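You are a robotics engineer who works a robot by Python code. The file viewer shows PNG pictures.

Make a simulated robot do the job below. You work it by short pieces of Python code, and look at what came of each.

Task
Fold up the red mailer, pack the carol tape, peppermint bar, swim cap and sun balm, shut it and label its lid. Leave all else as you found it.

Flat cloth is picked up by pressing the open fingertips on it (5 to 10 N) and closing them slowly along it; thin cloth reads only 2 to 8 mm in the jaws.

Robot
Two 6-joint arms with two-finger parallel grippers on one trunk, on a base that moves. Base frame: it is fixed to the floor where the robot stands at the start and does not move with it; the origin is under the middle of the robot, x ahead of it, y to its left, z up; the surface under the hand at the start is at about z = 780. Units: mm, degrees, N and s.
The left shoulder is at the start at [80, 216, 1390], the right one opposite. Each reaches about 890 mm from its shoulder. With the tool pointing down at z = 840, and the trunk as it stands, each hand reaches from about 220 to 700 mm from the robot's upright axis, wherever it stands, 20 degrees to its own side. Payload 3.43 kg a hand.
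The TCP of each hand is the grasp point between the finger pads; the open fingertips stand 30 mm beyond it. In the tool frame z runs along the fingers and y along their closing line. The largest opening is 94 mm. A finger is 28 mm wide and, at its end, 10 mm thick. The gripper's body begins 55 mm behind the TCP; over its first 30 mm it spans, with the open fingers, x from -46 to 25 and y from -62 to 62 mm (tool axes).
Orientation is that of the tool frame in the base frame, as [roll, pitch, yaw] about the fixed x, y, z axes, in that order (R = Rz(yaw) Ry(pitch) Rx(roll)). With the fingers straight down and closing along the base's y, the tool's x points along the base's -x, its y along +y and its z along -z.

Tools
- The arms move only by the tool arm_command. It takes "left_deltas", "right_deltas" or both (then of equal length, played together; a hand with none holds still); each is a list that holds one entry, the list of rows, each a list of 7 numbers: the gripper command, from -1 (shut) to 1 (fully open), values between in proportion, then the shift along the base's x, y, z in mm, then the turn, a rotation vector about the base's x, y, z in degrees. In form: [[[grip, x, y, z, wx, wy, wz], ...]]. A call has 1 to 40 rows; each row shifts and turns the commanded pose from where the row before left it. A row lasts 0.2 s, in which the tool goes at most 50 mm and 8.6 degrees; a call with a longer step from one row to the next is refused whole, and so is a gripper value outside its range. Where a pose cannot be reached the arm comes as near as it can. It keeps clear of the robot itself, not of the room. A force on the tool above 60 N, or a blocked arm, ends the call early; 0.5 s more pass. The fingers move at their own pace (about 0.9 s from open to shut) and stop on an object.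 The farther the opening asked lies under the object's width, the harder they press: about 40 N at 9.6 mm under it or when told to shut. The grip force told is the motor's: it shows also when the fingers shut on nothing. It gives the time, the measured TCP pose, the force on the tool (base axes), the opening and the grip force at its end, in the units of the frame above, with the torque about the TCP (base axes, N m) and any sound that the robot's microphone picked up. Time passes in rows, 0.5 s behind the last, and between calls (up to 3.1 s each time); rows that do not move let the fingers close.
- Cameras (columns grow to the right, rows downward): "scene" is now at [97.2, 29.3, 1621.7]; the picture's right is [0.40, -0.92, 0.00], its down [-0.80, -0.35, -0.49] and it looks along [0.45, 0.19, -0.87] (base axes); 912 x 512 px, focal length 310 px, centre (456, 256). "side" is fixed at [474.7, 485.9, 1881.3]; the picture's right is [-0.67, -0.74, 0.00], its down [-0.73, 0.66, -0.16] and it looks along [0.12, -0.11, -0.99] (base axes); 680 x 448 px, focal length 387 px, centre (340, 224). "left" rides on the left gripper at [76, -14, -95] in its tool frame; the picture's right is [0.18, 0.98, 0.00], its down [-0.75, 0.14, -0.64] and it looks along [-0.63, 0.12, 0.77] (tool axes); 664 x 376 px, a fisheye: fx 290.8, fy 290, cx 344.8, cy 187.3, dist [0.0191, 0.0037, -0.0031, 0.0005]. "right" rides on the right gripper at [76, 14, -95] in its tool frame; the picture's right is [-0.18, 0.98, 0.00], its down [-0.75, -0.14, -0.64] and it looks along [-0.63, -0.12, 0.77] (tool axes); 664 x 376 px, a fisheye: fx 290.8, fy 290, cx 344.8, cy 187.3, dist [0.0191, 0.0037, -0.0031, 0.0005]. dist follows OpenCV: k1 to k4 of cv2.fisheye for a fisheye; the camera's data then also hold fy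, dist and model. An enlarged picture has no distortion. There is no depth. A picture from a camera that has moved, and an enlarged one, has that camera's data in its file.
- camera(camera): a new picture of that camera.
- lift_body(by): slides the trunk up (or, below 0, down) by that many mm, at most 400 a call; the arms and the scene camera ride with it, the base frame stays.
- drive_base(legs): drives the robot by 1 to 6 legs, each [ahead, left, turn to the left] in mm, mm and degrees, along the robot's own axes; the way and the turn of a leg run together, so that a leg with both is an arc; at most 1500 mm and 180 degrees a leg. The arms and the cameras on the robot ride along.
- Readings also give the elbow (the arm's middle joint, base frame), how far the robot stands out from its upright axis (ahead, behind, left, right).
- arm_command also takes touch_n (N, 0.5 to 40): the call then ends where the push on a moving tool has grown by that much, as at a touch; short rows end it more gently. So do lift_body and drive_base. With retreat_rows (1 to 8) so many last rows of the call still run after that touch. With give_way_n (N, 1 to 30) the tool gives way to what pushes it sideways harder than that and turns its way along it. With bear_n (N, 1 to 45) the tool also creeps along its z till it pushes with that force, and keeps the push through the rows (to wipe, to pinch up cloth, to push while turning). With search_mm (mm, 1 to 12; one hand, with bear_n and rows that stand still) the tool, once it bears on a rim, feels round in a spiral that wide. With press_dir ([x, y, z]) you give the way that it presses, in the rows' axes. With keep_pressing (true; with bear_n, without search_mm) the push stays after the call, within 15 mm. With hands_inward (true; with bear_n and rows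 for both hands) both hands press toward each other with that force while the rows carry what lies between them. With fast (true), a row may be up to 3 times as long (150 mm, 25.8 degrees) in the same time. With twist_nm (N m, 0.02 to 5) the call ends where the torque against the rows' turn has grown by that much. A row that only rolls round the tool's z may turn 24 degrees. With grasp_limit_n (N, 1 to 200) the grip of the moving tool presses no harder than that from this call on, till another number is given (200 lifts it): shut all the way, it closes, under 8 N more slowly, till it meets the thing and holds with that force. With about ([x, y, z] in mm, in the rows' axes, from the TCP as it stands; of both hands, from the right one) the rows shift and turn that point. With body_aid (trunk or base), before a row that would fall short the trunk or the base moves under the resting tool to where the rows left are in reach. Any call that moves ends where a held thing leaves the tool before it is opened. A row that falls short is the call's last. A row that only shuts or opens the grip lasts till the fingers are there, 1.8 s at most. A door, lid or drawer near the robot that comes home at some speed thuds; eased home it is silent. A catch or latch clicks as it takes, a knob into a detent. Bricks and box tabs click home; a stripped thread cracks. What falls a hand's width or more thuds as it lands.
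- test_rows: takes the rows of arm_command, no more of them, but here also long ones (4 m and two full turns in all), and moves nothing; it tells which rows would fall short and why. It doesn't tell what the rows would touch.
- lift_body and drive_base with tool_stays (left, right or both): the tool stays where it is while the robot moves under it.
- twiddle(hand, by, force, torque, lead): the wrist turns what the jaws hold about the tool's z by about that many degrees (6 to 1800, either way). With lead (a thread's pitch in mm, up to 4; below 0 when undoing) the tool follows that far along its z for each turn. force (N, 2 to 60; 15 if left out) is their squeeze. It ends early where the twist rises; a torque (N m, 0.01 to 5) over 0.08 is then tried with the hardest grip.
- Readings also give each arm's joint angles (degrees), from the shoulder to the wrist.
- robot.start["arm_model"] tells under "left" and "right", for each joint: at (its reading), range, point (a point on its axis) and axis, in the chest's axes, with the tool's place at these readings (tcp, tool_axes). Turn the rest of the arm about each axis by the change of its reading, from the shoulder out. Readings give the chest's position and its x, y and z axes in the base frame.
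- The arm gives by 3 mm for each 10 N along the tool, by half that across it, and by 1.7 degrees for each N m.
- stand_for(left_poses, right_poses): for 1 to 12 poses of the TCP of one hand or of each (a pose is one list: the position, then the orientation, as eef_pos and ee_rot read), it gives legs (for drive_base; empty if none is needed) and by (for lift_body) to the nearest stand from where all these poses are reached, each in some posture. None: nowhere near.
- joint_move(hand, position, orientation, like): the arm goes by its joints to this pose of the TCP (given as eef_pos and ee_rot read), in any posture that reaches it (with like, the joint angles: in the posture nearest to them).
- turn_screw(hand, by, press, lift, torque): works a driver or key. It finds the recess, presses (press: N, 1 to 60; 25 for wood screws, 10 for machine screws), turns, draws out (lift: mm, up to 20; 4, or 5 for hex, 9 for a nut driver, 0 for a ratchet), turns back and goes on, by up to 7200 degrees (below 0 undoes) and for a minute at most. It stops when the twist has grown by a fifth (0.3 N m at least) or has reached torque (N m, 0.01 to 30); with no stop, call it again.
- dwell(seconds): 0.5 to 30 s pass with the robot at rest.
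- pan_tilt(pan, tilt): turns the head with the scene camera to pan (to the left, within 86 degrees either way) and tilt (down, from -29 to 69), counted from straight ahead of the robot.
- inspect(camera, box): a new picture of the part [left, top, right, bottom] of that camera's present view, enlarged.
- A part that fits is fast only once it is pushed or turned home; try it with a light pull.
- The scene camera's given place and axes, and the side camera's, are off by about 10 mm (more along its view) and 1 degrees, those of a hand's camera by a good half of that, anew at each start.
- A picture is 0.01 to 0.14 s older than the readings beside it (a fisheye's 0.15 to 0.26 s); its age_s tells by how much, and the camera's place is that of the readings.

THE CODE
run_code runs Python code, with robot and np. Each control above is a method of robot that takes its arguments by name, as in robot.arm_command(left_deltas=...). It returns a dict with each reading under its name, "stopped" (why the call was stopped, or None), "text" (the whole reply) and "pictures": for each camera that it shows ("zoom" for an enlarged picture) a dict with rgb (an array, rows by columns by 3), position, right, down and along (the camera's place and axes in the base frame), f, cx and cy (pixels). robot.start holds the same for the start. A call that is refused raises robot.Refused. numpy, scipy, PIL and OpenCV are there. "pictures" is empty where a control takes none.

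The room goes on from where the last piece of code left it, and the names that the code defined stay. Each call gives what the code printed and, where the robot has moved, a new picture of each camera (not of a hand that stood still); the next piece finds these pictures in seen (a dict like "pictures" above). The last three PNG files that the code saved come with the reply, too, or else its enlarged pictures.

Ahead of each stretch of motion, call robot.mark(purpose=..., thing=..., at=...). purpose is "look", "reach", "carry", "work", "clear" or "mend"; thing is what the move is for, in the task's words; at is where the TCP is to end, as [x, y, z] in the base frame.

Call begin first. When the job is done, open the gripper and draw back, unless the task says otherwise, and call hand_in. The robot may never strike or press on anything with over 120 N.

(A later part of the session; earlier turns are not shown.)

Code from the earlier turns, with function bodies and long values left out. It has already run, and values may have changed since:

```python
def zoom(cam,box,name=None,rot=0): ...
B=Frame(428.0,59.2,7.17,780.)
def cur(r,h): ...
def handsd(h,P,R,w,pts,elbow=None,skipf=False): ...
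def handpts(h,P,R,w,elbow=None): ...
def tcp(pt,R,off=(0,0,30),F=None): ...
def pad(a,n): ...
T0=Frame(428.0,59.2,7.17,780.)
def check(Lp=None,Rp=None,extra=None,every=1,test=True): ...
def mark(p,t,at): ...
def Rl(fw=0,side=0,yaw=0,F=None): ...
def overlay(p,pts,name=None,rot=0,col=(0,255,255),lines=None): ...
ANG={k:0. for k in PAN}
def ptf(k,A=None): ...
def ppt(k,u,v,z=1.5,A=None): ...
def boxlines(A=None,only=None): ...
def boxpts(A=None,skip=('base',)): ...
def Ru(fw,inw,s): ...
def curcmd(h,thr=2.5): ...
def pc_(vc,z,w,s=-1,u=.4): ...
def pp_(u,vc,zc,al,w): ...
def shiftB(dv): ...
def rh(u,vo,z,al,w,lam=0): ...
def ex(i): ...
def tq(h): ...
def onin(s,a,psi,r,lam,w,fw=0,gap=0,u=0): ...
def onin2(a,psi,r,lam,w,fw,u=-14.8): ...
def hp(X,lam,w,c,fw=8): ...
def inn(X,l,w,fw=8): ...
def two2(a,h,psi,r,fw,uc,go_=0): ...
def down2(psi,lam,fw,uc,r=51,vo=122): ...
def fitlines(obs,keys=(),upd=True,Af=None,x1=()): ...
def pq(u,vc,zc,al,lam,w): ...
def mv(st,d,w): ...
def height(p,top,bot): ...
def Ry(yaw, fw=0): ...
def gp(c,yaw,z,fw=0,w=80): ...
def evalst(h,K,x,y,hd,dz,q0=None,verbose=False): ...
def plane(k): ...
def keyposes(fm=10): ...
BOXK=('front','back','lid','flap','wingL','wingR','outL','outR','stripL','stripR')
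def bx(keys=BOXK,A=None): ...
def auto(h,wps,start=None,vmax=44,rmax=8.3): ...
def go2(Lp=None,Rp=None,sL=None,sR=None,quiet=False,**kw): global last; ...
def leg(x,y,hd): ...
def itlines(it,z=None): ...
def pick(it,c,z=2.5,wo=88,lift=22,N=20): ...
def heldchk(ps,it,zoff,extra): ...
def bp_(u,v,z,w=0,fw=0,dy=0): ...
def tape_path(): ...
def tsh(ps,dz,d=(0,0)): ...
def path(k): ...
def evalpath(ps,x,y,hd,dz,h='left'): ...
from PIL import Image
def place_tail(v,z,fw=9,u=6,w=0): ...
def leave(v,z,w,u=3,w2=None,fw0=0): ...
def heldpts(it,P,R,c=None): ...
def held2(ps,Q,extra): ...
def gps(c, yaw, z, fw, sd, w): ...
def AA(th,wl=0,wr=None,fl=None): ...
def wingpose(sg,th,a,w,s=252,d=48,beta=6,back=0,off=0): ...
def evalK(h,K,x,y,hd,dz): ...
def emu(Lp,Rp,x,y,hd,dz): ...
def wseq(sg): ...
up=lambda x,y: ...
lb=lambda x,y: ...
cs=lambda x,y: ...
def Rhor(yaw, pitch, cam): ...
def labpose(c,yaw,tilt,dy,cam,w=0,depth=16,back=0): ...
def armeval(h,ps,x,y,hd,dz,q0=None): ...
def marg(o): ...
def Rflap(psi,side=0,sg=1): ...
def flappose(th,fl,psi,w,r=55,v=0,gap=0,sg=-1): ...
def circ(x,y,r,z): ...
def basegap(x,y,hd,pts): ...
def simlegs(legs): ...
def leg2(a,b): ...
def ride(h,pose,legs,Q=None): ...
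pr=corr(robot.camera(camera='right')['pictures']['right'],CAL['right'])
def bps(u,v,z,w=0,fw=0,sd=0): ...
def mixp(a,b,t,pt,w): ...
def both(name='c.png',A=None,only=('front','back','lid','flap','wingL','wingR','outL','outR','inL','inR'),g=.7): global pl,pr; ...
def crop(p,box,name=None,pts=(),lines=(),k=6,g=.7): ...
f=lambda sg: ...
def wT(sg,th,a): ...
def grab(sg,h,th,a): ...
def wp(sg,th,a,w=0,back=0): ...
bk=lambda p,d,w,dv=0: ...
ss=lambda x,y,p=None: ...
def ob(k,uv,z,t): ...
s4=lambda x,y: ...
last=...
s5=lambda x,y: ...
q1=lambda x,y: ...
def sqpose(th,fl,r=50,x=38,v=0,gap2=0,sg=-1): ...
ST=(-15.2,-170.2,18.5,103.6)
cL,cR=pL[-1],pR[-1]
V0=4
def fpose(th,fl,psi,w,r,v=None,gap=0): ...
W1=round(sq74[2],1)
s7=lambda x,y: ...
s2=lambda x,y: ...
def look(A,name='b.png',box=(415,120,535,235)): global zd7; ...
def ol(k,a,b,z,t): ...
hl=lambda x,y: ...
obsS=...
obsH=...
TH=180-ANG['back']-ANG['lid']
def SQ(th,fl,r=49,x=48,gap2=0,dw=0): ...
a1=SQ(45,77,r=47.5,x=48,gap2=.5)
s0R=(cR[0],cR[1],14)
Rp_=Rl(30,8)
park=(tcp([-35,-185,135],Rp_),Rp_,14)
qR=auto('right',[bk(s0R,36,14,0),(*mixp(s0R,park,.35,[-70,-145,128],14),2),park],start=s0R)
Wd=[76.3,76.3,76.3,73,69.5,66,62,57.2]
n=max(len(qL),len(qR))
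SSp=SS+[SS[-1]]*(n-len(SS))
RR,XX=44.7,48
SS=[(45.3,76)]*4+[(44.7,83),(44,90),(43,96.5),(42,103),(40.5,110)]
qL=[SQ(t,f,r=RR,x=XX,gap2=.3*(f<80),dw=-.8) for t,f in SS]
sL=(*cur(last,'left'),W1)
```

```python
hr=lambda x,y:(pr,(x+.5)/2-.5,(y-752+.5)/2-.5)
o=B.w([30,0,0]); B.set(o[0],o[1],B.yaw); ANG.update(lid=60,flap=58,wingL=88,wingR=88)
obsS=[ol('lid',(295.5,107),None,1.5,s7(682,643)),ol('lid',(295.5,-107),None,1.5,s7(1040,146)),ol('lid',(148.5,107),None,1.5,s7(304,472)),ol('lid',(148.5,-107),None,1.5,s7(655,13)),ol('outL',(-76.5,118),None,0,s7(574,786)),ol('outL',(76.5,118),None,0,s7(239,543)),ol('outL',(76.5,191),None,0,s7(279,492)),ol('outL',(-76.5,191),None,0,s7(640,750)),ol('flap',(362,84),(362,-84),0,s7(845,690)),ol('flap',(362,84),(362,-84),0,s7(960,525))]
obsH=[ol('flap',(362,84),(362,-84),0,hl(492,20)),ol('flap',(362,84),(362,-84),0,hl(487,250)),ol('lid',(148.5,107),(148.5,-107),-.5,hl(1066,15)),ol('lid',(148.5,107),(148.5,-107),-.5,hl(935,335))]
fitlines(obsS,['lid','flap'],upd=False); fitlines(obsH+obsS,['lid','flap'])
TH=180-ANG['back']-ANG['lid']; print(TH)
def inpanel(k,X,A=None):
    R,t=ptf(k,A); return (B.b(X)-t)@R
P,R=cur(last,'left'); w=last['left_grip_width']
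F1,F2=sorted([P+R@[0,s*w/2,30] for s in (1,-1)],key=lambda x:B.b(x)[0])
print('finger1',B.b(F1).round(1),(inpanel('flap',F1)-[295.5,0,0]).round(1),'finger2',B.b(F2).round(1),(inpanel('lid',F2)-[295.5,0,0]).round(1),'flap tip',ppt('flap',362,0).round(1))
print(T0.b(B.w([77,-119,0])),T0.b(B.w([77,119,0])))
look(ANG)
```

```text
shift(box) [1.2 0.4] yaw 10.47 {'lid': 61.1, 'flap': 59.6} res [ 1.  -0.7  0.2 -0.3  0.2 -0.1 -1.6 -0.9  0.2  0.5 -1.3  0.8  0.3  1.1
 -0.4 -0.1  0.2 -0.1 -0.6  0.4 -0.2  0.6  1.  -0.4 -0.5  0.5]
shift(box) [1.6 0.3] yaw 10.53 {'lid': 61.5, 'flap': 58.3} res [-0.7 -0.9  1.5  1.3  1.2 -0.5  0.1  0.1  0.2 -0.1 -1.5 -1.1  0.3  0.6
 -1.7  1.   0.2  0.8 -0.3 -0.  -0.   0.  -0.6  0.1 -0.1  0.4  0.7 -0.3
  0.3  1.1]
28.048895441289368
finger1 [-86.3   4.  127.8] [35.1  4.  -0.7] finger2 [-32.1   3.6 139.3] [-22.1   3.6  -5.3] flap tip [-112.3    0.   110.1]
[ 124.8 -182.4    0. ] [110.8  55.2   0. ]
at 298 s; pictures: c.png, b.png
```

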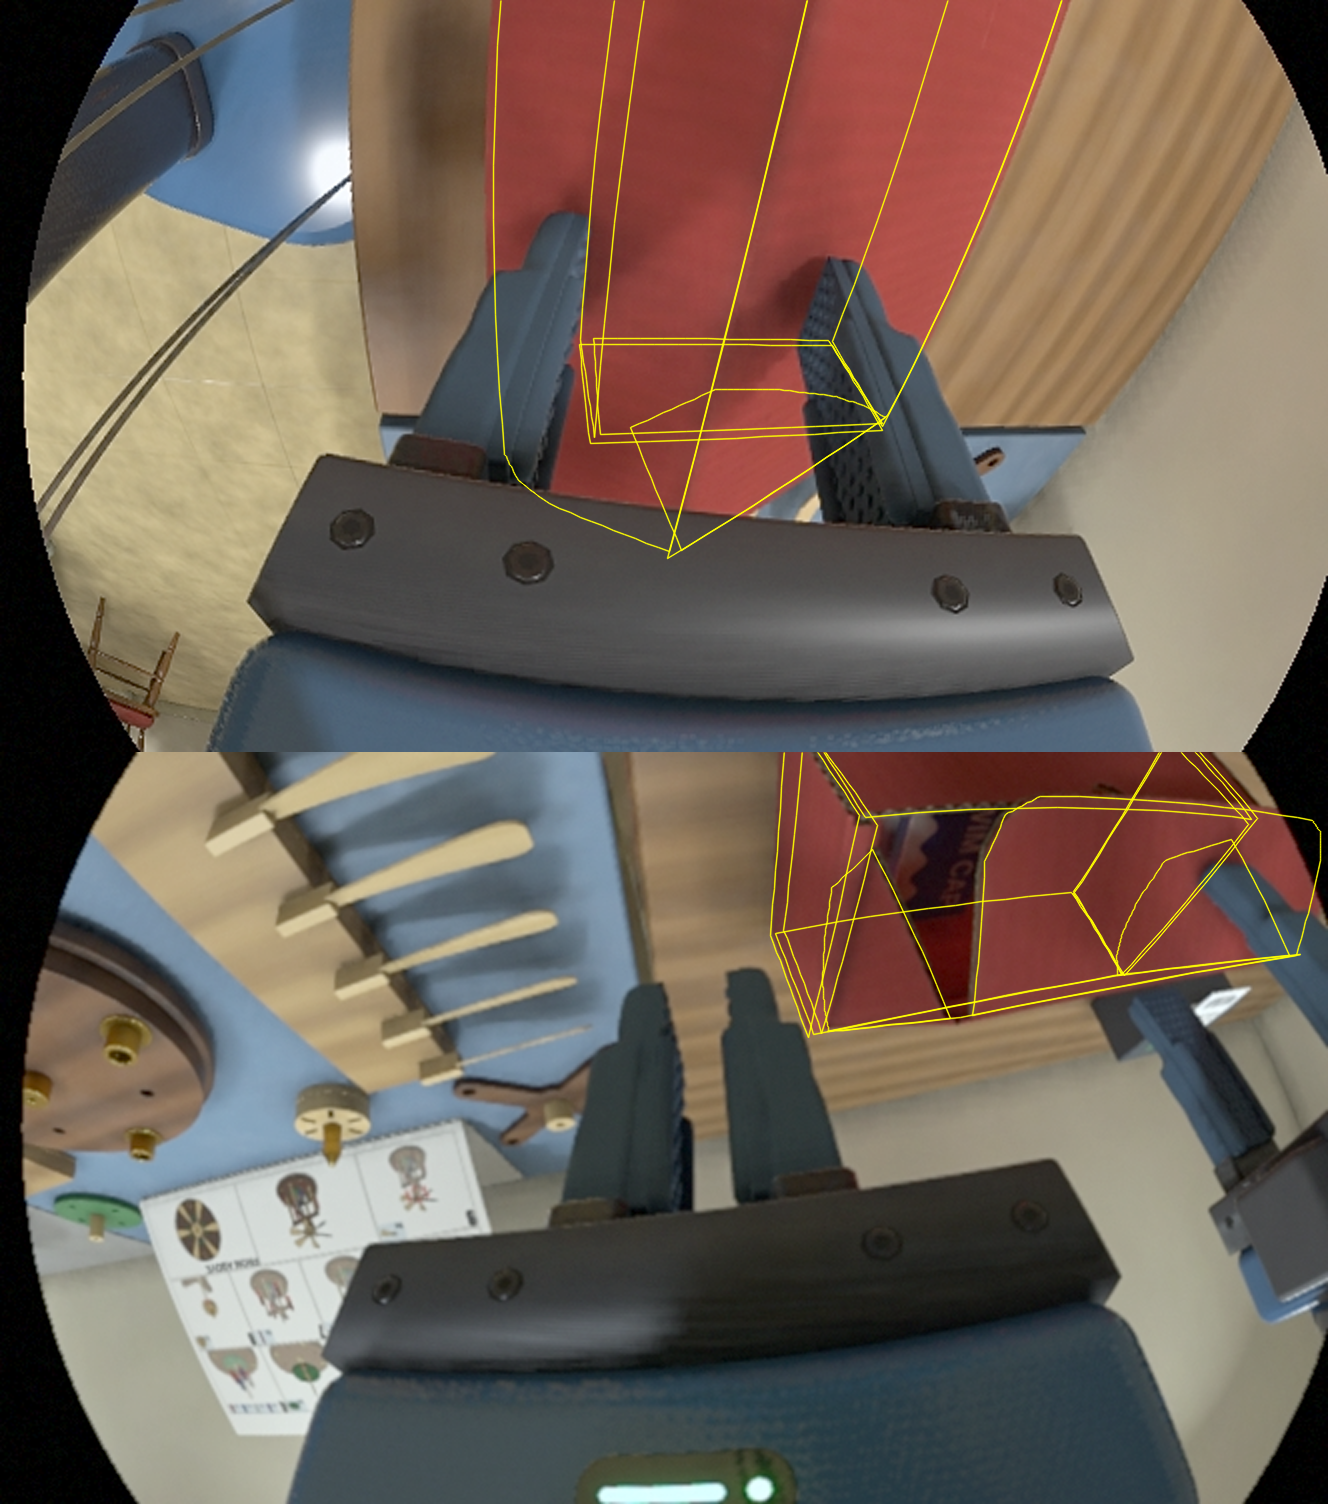

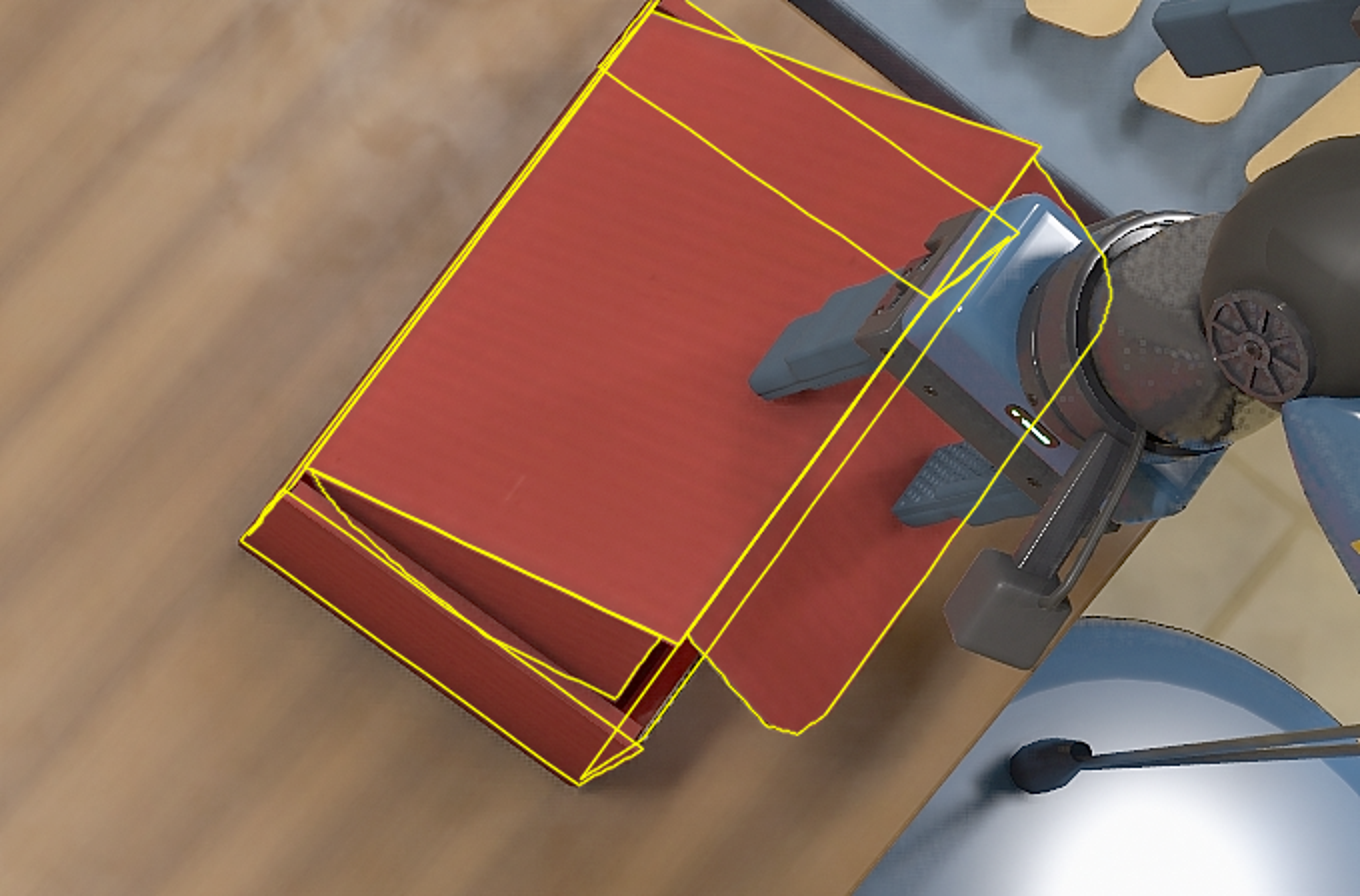

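```python
cLcmd=qL[-1]; WQ=cLcmd[2]
def F1pose(th,fl,psi,r=35,w=None): return flappose(th,fl,psi,WQ if w is None else w,r=r,v=V0,gap=0,sg=1)
def gap2(p,th):
    X=p[0]+p[1]@[0,0,30]; c=sorted([X+s*p[1][:,1]*p[2]/2 for s in (1,-1)],key=lambda x:B.b(x)[0])[1]; return (inpanel('lid',c,AA(th))-[295.5,0,0]).round(1)
FS=[(28.3,64,12),(28.8,72,12),(29.6,80,11.5),(30.6,88,11),(31.8,96,10),(32.7,103,8.5),(33,110,7.5)]
fL=[F1pose(*s) for s in FS]
for p,s in zip(fL,FS): print(s,B.b(p[0]+p[1]@[0,0,30]).round(1),gap2(p,s[0]),ppt('flap',362,0,1.5,AA(s[0],88,88,s[1])).round(1))
Rb=Ru(14,27,-1)
# place the front finger's back 1 mm behind the top edge of the back wall
n=Rb[:,1]*np.sign(Rb[:,1]@B.R[:,0]); e=B.w([76.6,-18,75.5]); tipb=e+n*16+Rb[:,2]*32; bs=(tipb-Rb@[0,0,30],Rb,0); print('backstop tip',B.b(tipb).round(1))
sR=(*cur(last,'right'),14)
off=lambda p,d,w=0:(p[0]+B.R@np.array(d,float),p[1],w)
qR=auto('right',[mixp(sR,bs,.55,[30,-182,135],0),mixp(sR,bs,.97,[112,-95,105],0),off(bs,[9,-8,12]),bs],start=sR)
qR=[(p[0],p[1],0) for p in qR]
check(None,qR,extra=bx(BOXK))
check(fL,[bs],extra=lambda i:bx(('lid','flap','front','back'),AA(FS[i][0],88,88,FS[i][1])))
```

```text
(28.3, 64, 12) [-57.    4.  130.7] [-25.2   4.   -3.2] [-108.6    0.   105.4]
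(28.8, 72, 12) [-53.6   4.  128.2] [-29.3   4.   -1.5] [-102.4    0.    99.8]
(29.6, 80, 11.5) [-49.5   4.  126.6] [-33.8   4.   -0.4] [-95.3   0.   95.9]
(30.6, 88, 11) [-44.8   4.  125.9] [-38.3   4.   -0. ] [-87.5   0.   93.3]
(31.8, 96, 10) [-39.6   4.  125.9] [-43.1   4.   -0.1] [-79.    0.   92.1]
(32.7, 103, 8.5) [-34.9   4.  125.5] [-47.7   4.   -0.2] [-71.3   0.   91.3]
(33, 110, 7.5) [-30.5   4.  124.4] [-52.3   4.   -0.7] [-63.4   0.   89.8]
backstop tip [99.1 -4.6 51.1]
right n 15 ikerr 0.0 qmin [-12.3 -19.8   0.   37.2   5.  -70.  -85.4] qmax [  6.5  29.1   0.  111.9  27.6 -47.5   0.7] dq 12.0 step 35.8 7.7
   {'back': (2, 14), 'lid': (2, 14), 'wingR': (25, 14), 'outR': (32, 14), 'stripR': (32, 14)}
   hands apart 42 at 14
    every row is in reach
left n 7 ikerr 0.0 qmin [-30.2   5.1   0.   82.6  -4.5 -87.6 -70. ] qmax [-27.9  11.9   0.   91.9  -2.6 -85.4 -67.8] dq 2.1 step 5.7 1.5
   {'lid': (2, 5), 'flap': (2, 6)}
right n 1 ikerr 0.0 qmin [-12.3  29.1   0.   37.2  27.6 -47.5 -85.3] qmax [-12.3  29.1   0.   37.2  27.6 -47.5 -85.3] dq 0.0 step 260.6 84.5
   {'lid': (-1, 5), 'back': (2, 0)}
   hands apart 17 at 6
    every row is in reach
at 298 s; pictures: scene, side
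```

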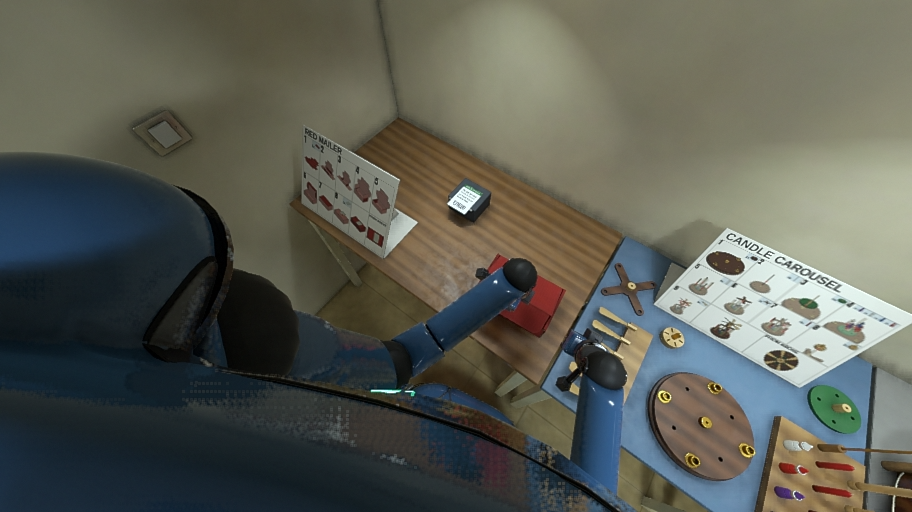

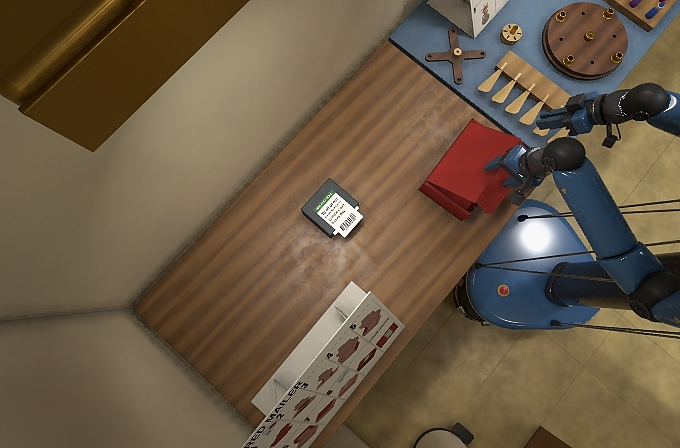

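```python
for fw,inw,dep in ((14,27,32),(11,25,29),(9,24,29),(11,22,29)):
    Rb=Ru(fw,inw,-1); n=Rb[:,1]*np.sign(Rb[:,1]@B.R[:,0]); e=B.w([76.6,-20,75.5]); tipb=e+n*16+Rb[:,2]*dep; bs=(tipb-Rb@[0,0,30],Rb,0)
    print(fw,inw,dep,[round(handsd('right',*bs,boxpts(AA(t))['lid'],skipf=True).min(),1) for t in (28,33,36)],armeval('right',[bs],*ST).round(0), round(handsd('left',*fL[-1],handpts('right',*bs)).min()))
```

```text
14 27 32 [np.float64(2.5), np.float64(-0.5), np.float64(-2.2)] [[  0.  39. -48. 304. 394.  27. -85.]] 18
11 25 29 [np.float64(8.3), np.float64(4.3), np.float64(2.0)] [[  0.  37. -51. 310. 401.  25. -83.]] 19
9 24 29 [np.float64(10.4), np.float64(6.1), np.float64(3.7)] [[  0.  34. -52. 317. 408.  25. -83.]] 20
11 22 29 [np.float64(9.1), np.float64(4.4), np.float64(2.0)] [[  0.  38. -52. 308. 399.  21. -79.]] 17
at 298 s; pictures: none, as the robot has not moved
```

```python
Rb=Ru(9,24,-1); n=Rb[:,1]*np.sign(Rb[:,1]@B.R[:,0]); e=B.w([76.6,-19,75.5]); tipb=e+n*16+Rb[:,2]*30; bs=(tipb-Rb@[0,0,30],Rb,0); print(B.b(tipb).round(1))
qR=auto('right',[mixp(sR,bs,.55,[30,-182,135],0),mixp(sR,bs,.97,[110,-95,107],0),off(bs,[8,-8,13]),bs],start=sR); qR=[(p[0],p[1],0) for p in qR]
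check(None,qR,extra=bx(BOXK))
mark('reach','back wall of the red mailer, as a backstop',bs[0])
go2(None,qR,sR=sR)
look(ANG,box=(405,105,535,230))
```

```text
[96.7 -7.4 50.7]
right n 15 ikerr 0.0 qmin [-12.4 -19.5   0.   31.1   5.3 -74.1 -83.5] qmax [  6.3  33.4   0.  111.9  25.2 -50.4   0.3] dq 12.0 step 35.0 7.8
   {'back': (2, 14), 'lid': (2, 14), 'wingR': (33, 14), 'outR': (36, 10), 'stripR': (36, 10)}
   hands apart 48 at 14
    every row is in reach
left tcp [412.3 -11.6 943. ] tip(box) [-59.    3.5 133.7] rot [168.    0.1 100.1] F(box) [-0.9  0.2  2. ] w 55.4 gf 0.2
right tcp [573.2  -4.6 856.5] tip(box) [98.5 -6.7 49.4] rot [-171.    23.9  -77.7] F(box) [ 0.4 -0.1  0. ] w 0.0 gf 0.1
stopped: None | t 301.4 | chest [-15.5, -169.8, 1494.9] | right joints allow a turn about the tool's z of: [250.0, -80.0] stops so far: 3, the hardest at 76 N
at 301 s; pictures: scene, right, side, c.png, b.png
```

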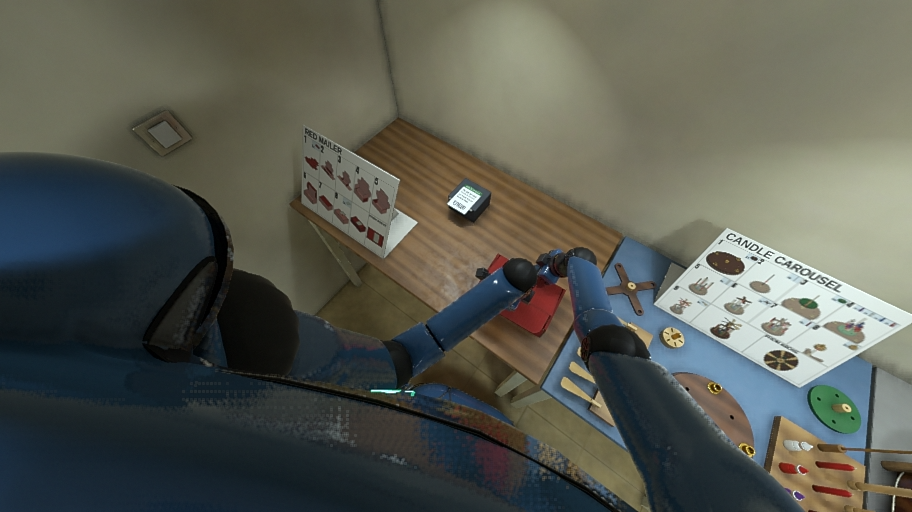

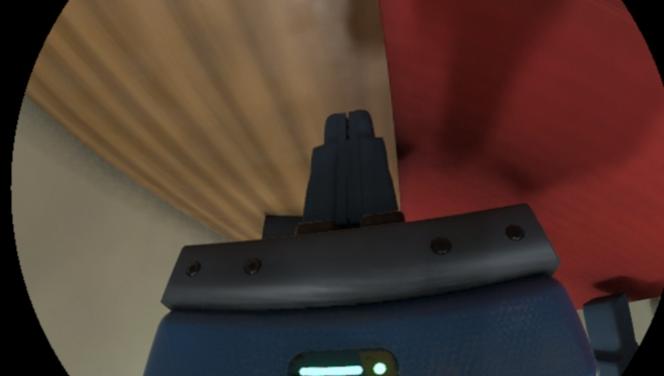

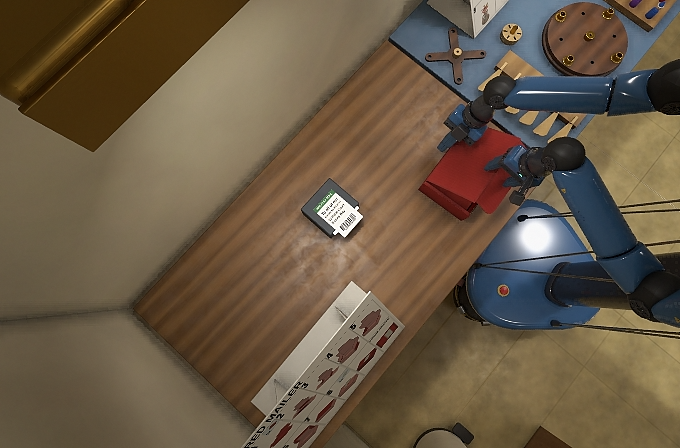

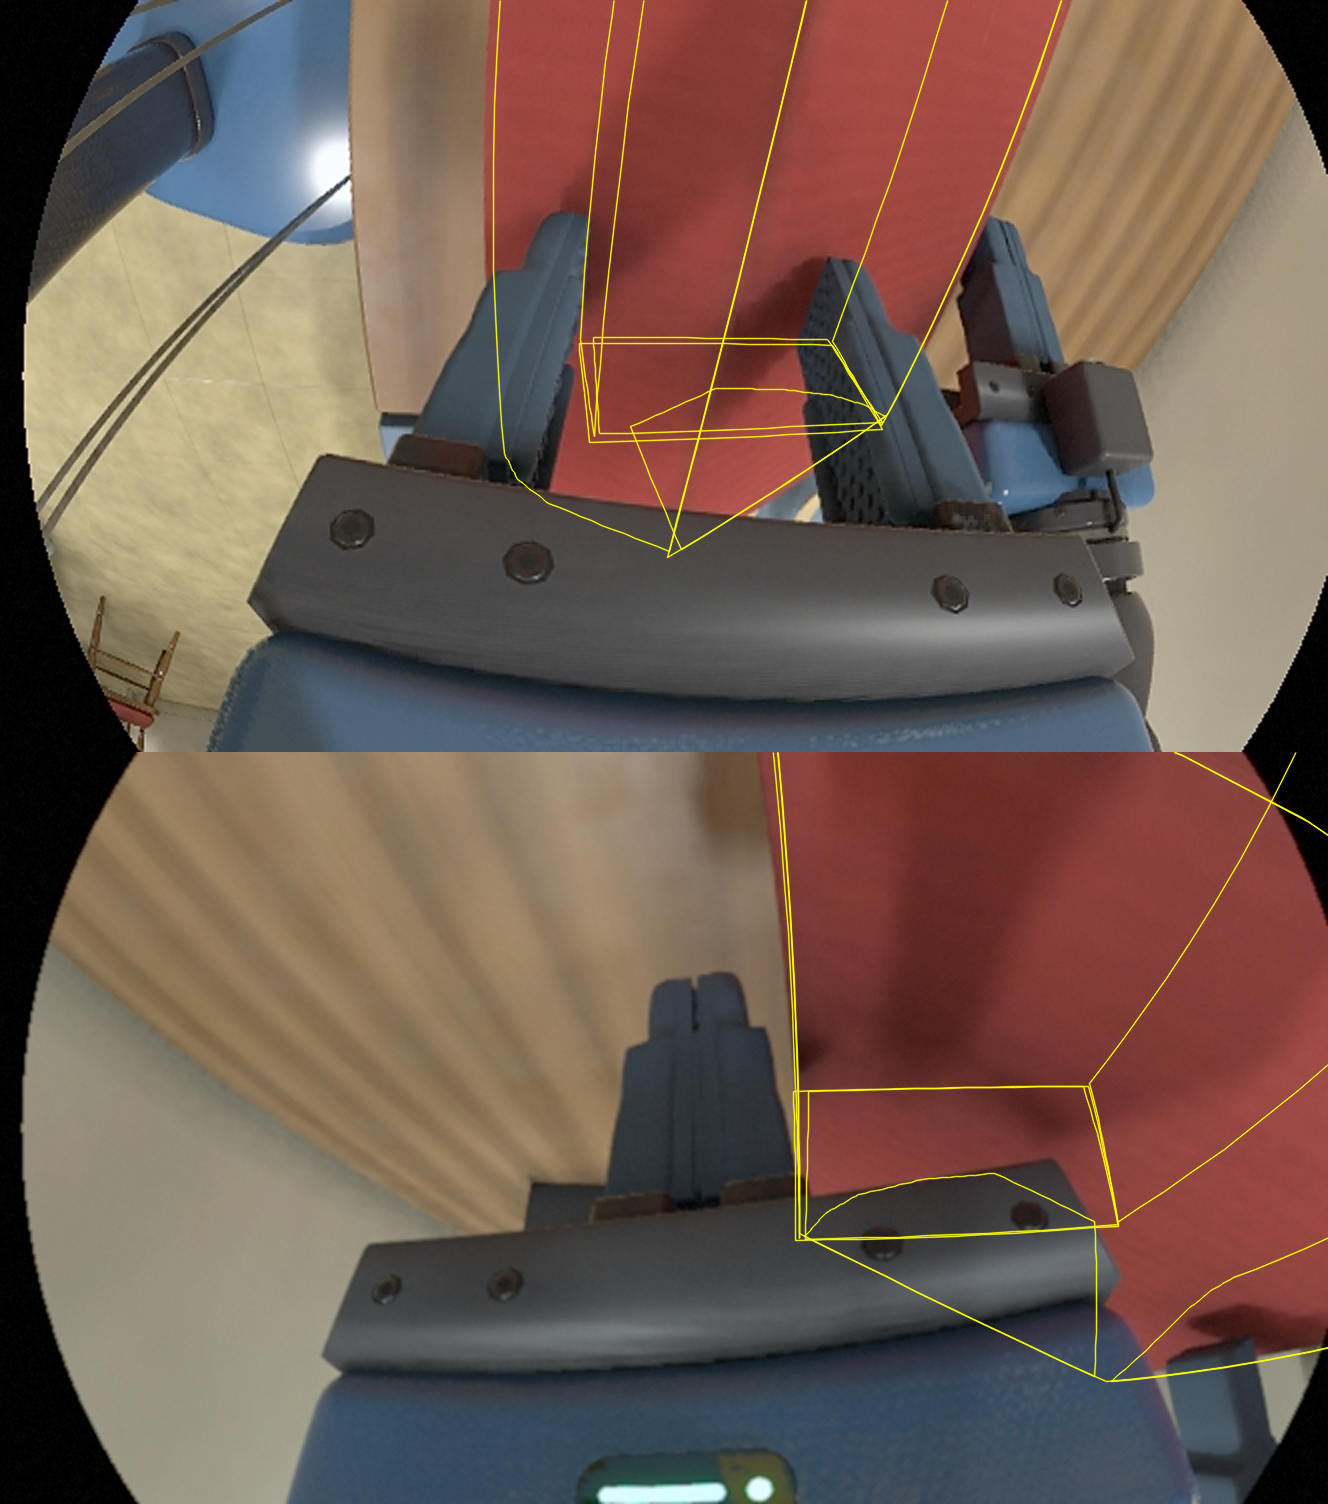

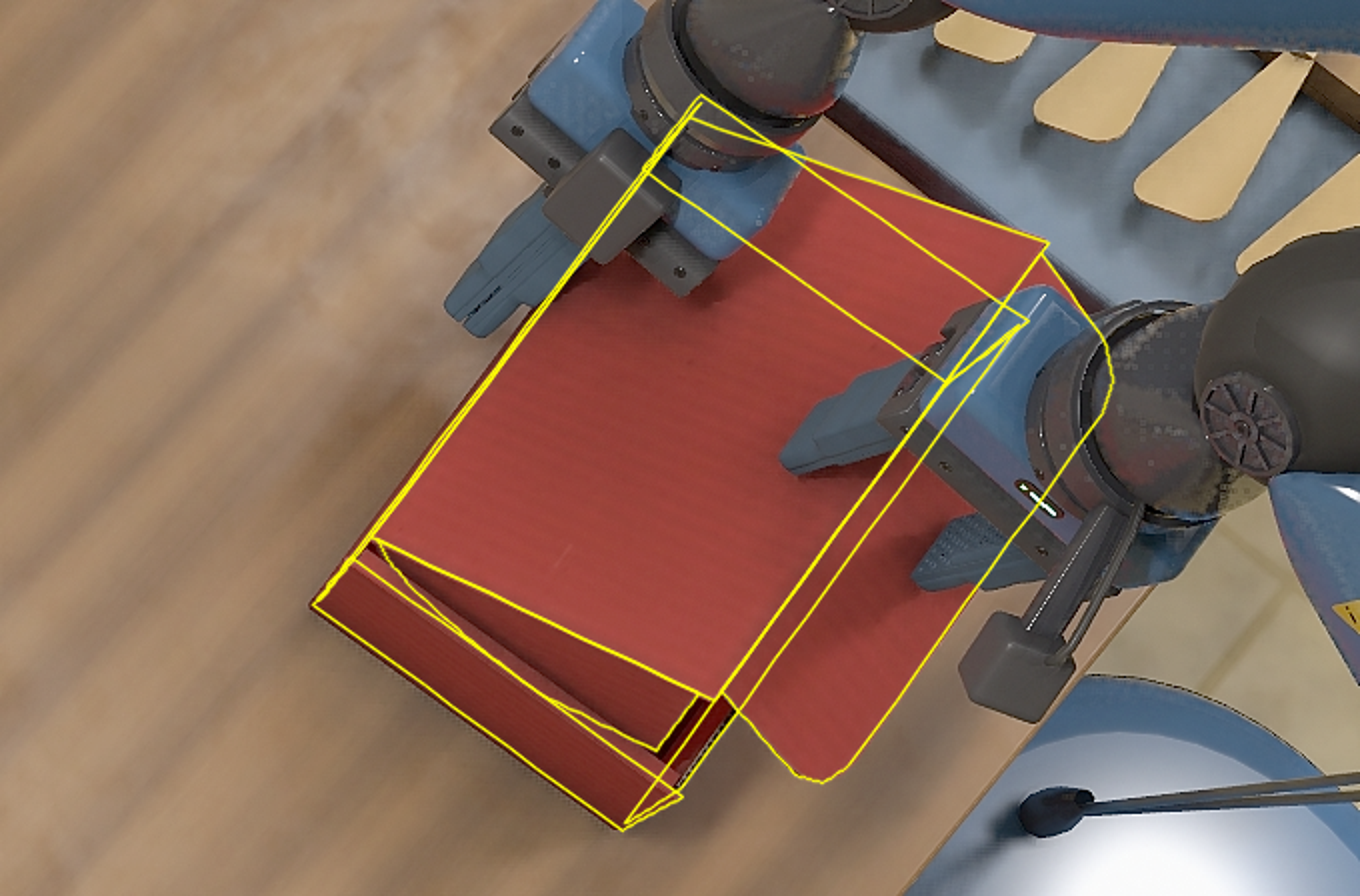

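```python
FS=[(28.2,62,12),(28.6,70,12),(29.4,79,11.5),(30.4,88,11),(31.4,96,10),(32.2,103,8.5),(32.5,110,7.5)]
fL=[off(F1pose(*s),[.2*(i+1),0,0],WQ) for i,s in enumerate(FS)]
sR=(*cur(last,'right'),0); fR=[off(sR,[-d,0,0]) for d in (3,4,4.5,4.5,4.5,4.5,4.5)]
mark('work','tuck flap of the red mailer',fL[-1][0])
go2(fL,fR,sL=(*cur(last,'left'),WQ),sR=sR); print(B.b(fL[-1][0]+fL[-1][1]@[0,0,30]).round(1),np.array(last['left_wrist_torque'])@B.R)
look(AA(32.5,88,88,110),box=(405,105,535,230))
```

```text
left tcp [442.1  -4.7 933.2] tip(box) [-30.9   5.1 123.4] rot [172.7  -0.2 100.2] F(box) [-4.8  0.3  1.7] w 55.6 gf 3.0
right tcp [570.5  -3.7 857. ] tip(box) [96.1 -5.4 49.9] rot [-170.9   23.8  -77.6] F(box) [ 5.  -1.3  0.6] w 0.0 gf 0.0
stopped: None | t 303.2 | chest [-15.1, -169.9, 1494.9] | left joints allow a turn about the tool's z of: [100.0, -170.0] right joints allow a turn about the tool's z of: [250.0, -90.0] stops so far: 3, the hardest at 76 N
[-29.5   4.  123.2] [ 0.1  0.3 -0.1]
at 303 s; pictures: scene, left, side, c.png, b.png
```

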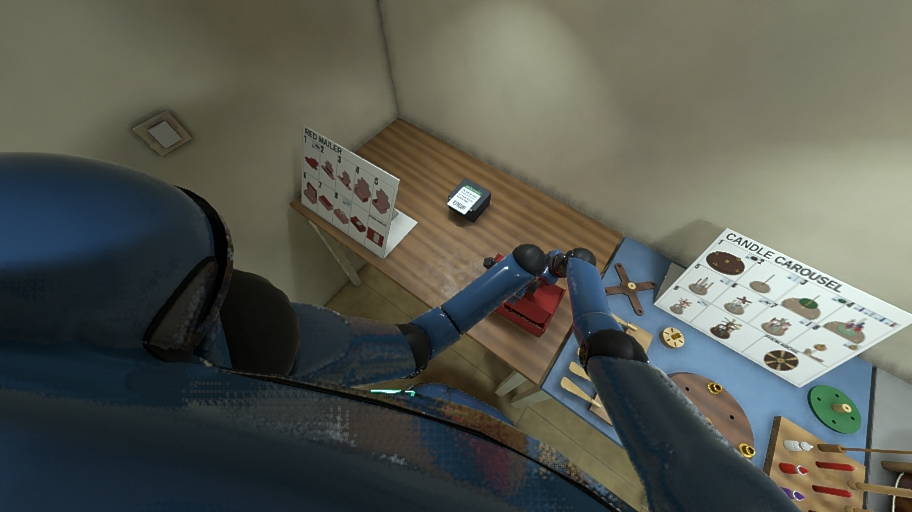

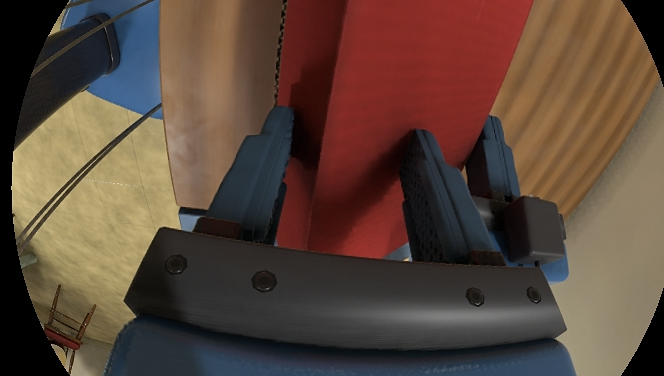

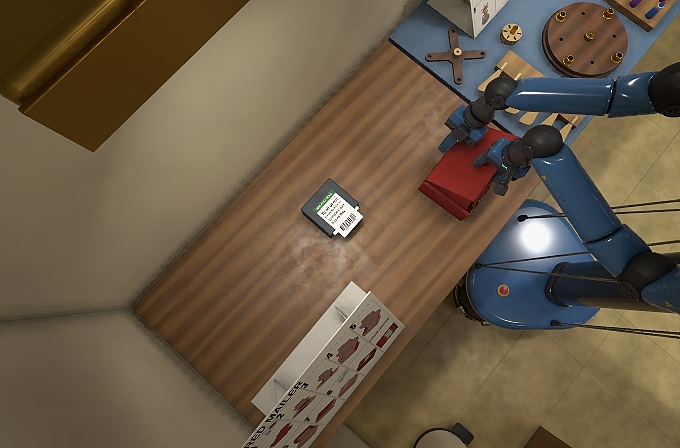

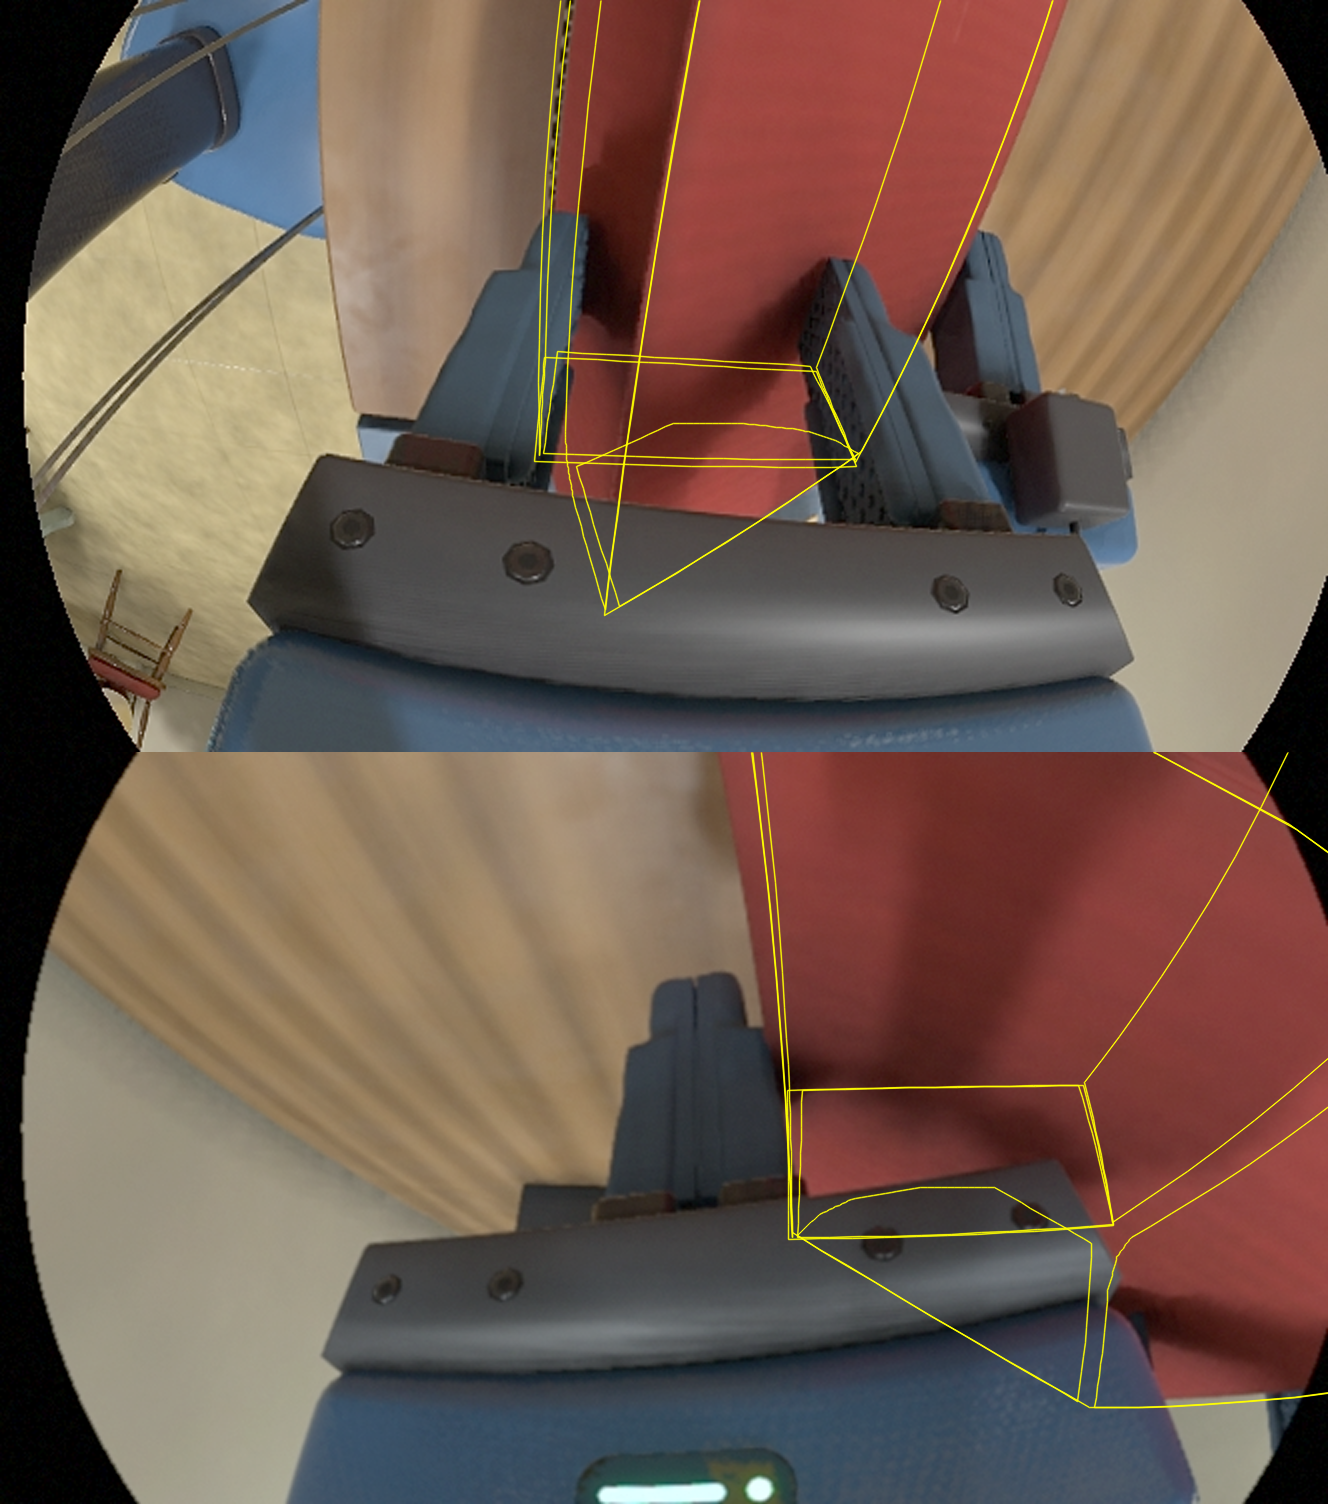

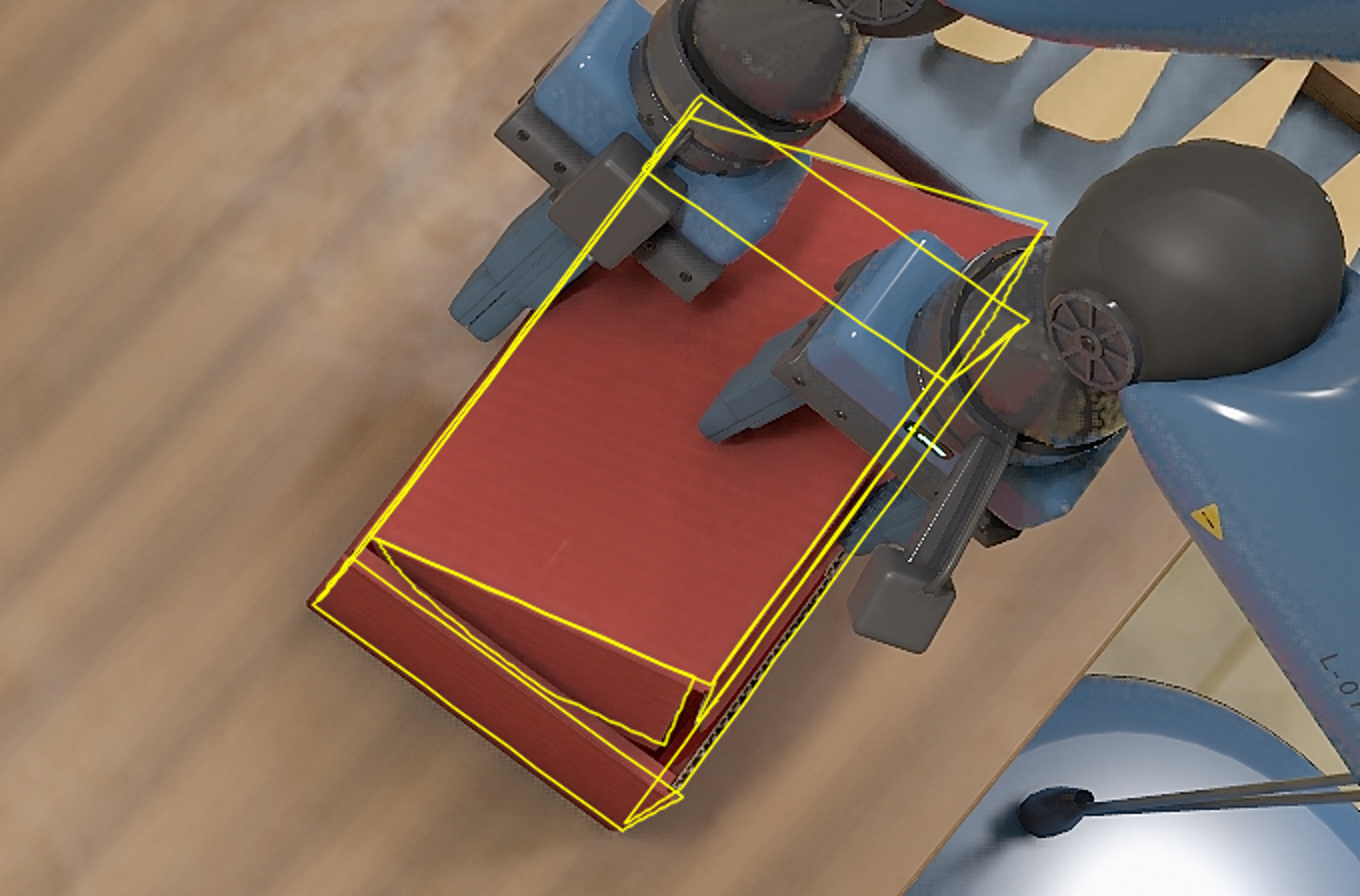

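```python
z1=zoom('side',[455,185,490,222]); 
Image.fromarray((255*(overlay(z1,[],None,lines=boxlines(AA(31.5,88,88,110),only=('front','flap')))/255)**.55).astype(np.uint8)).resize((1360,896)).save('a.png')
Image.fromarray((255*(z1['rgb']/255)**.55).astype(np.uint8)).resize((1360,896)).save('b.png')
z2=zoom('scene',[490,280,560,345]); Image.fromarray((255*(z2['rgb']/255)**.55).astype(np.uint8)).resize((1368,768)).save('c.png')
```

```text
at 303 s; pictures: a.png, b.png, c.png
```

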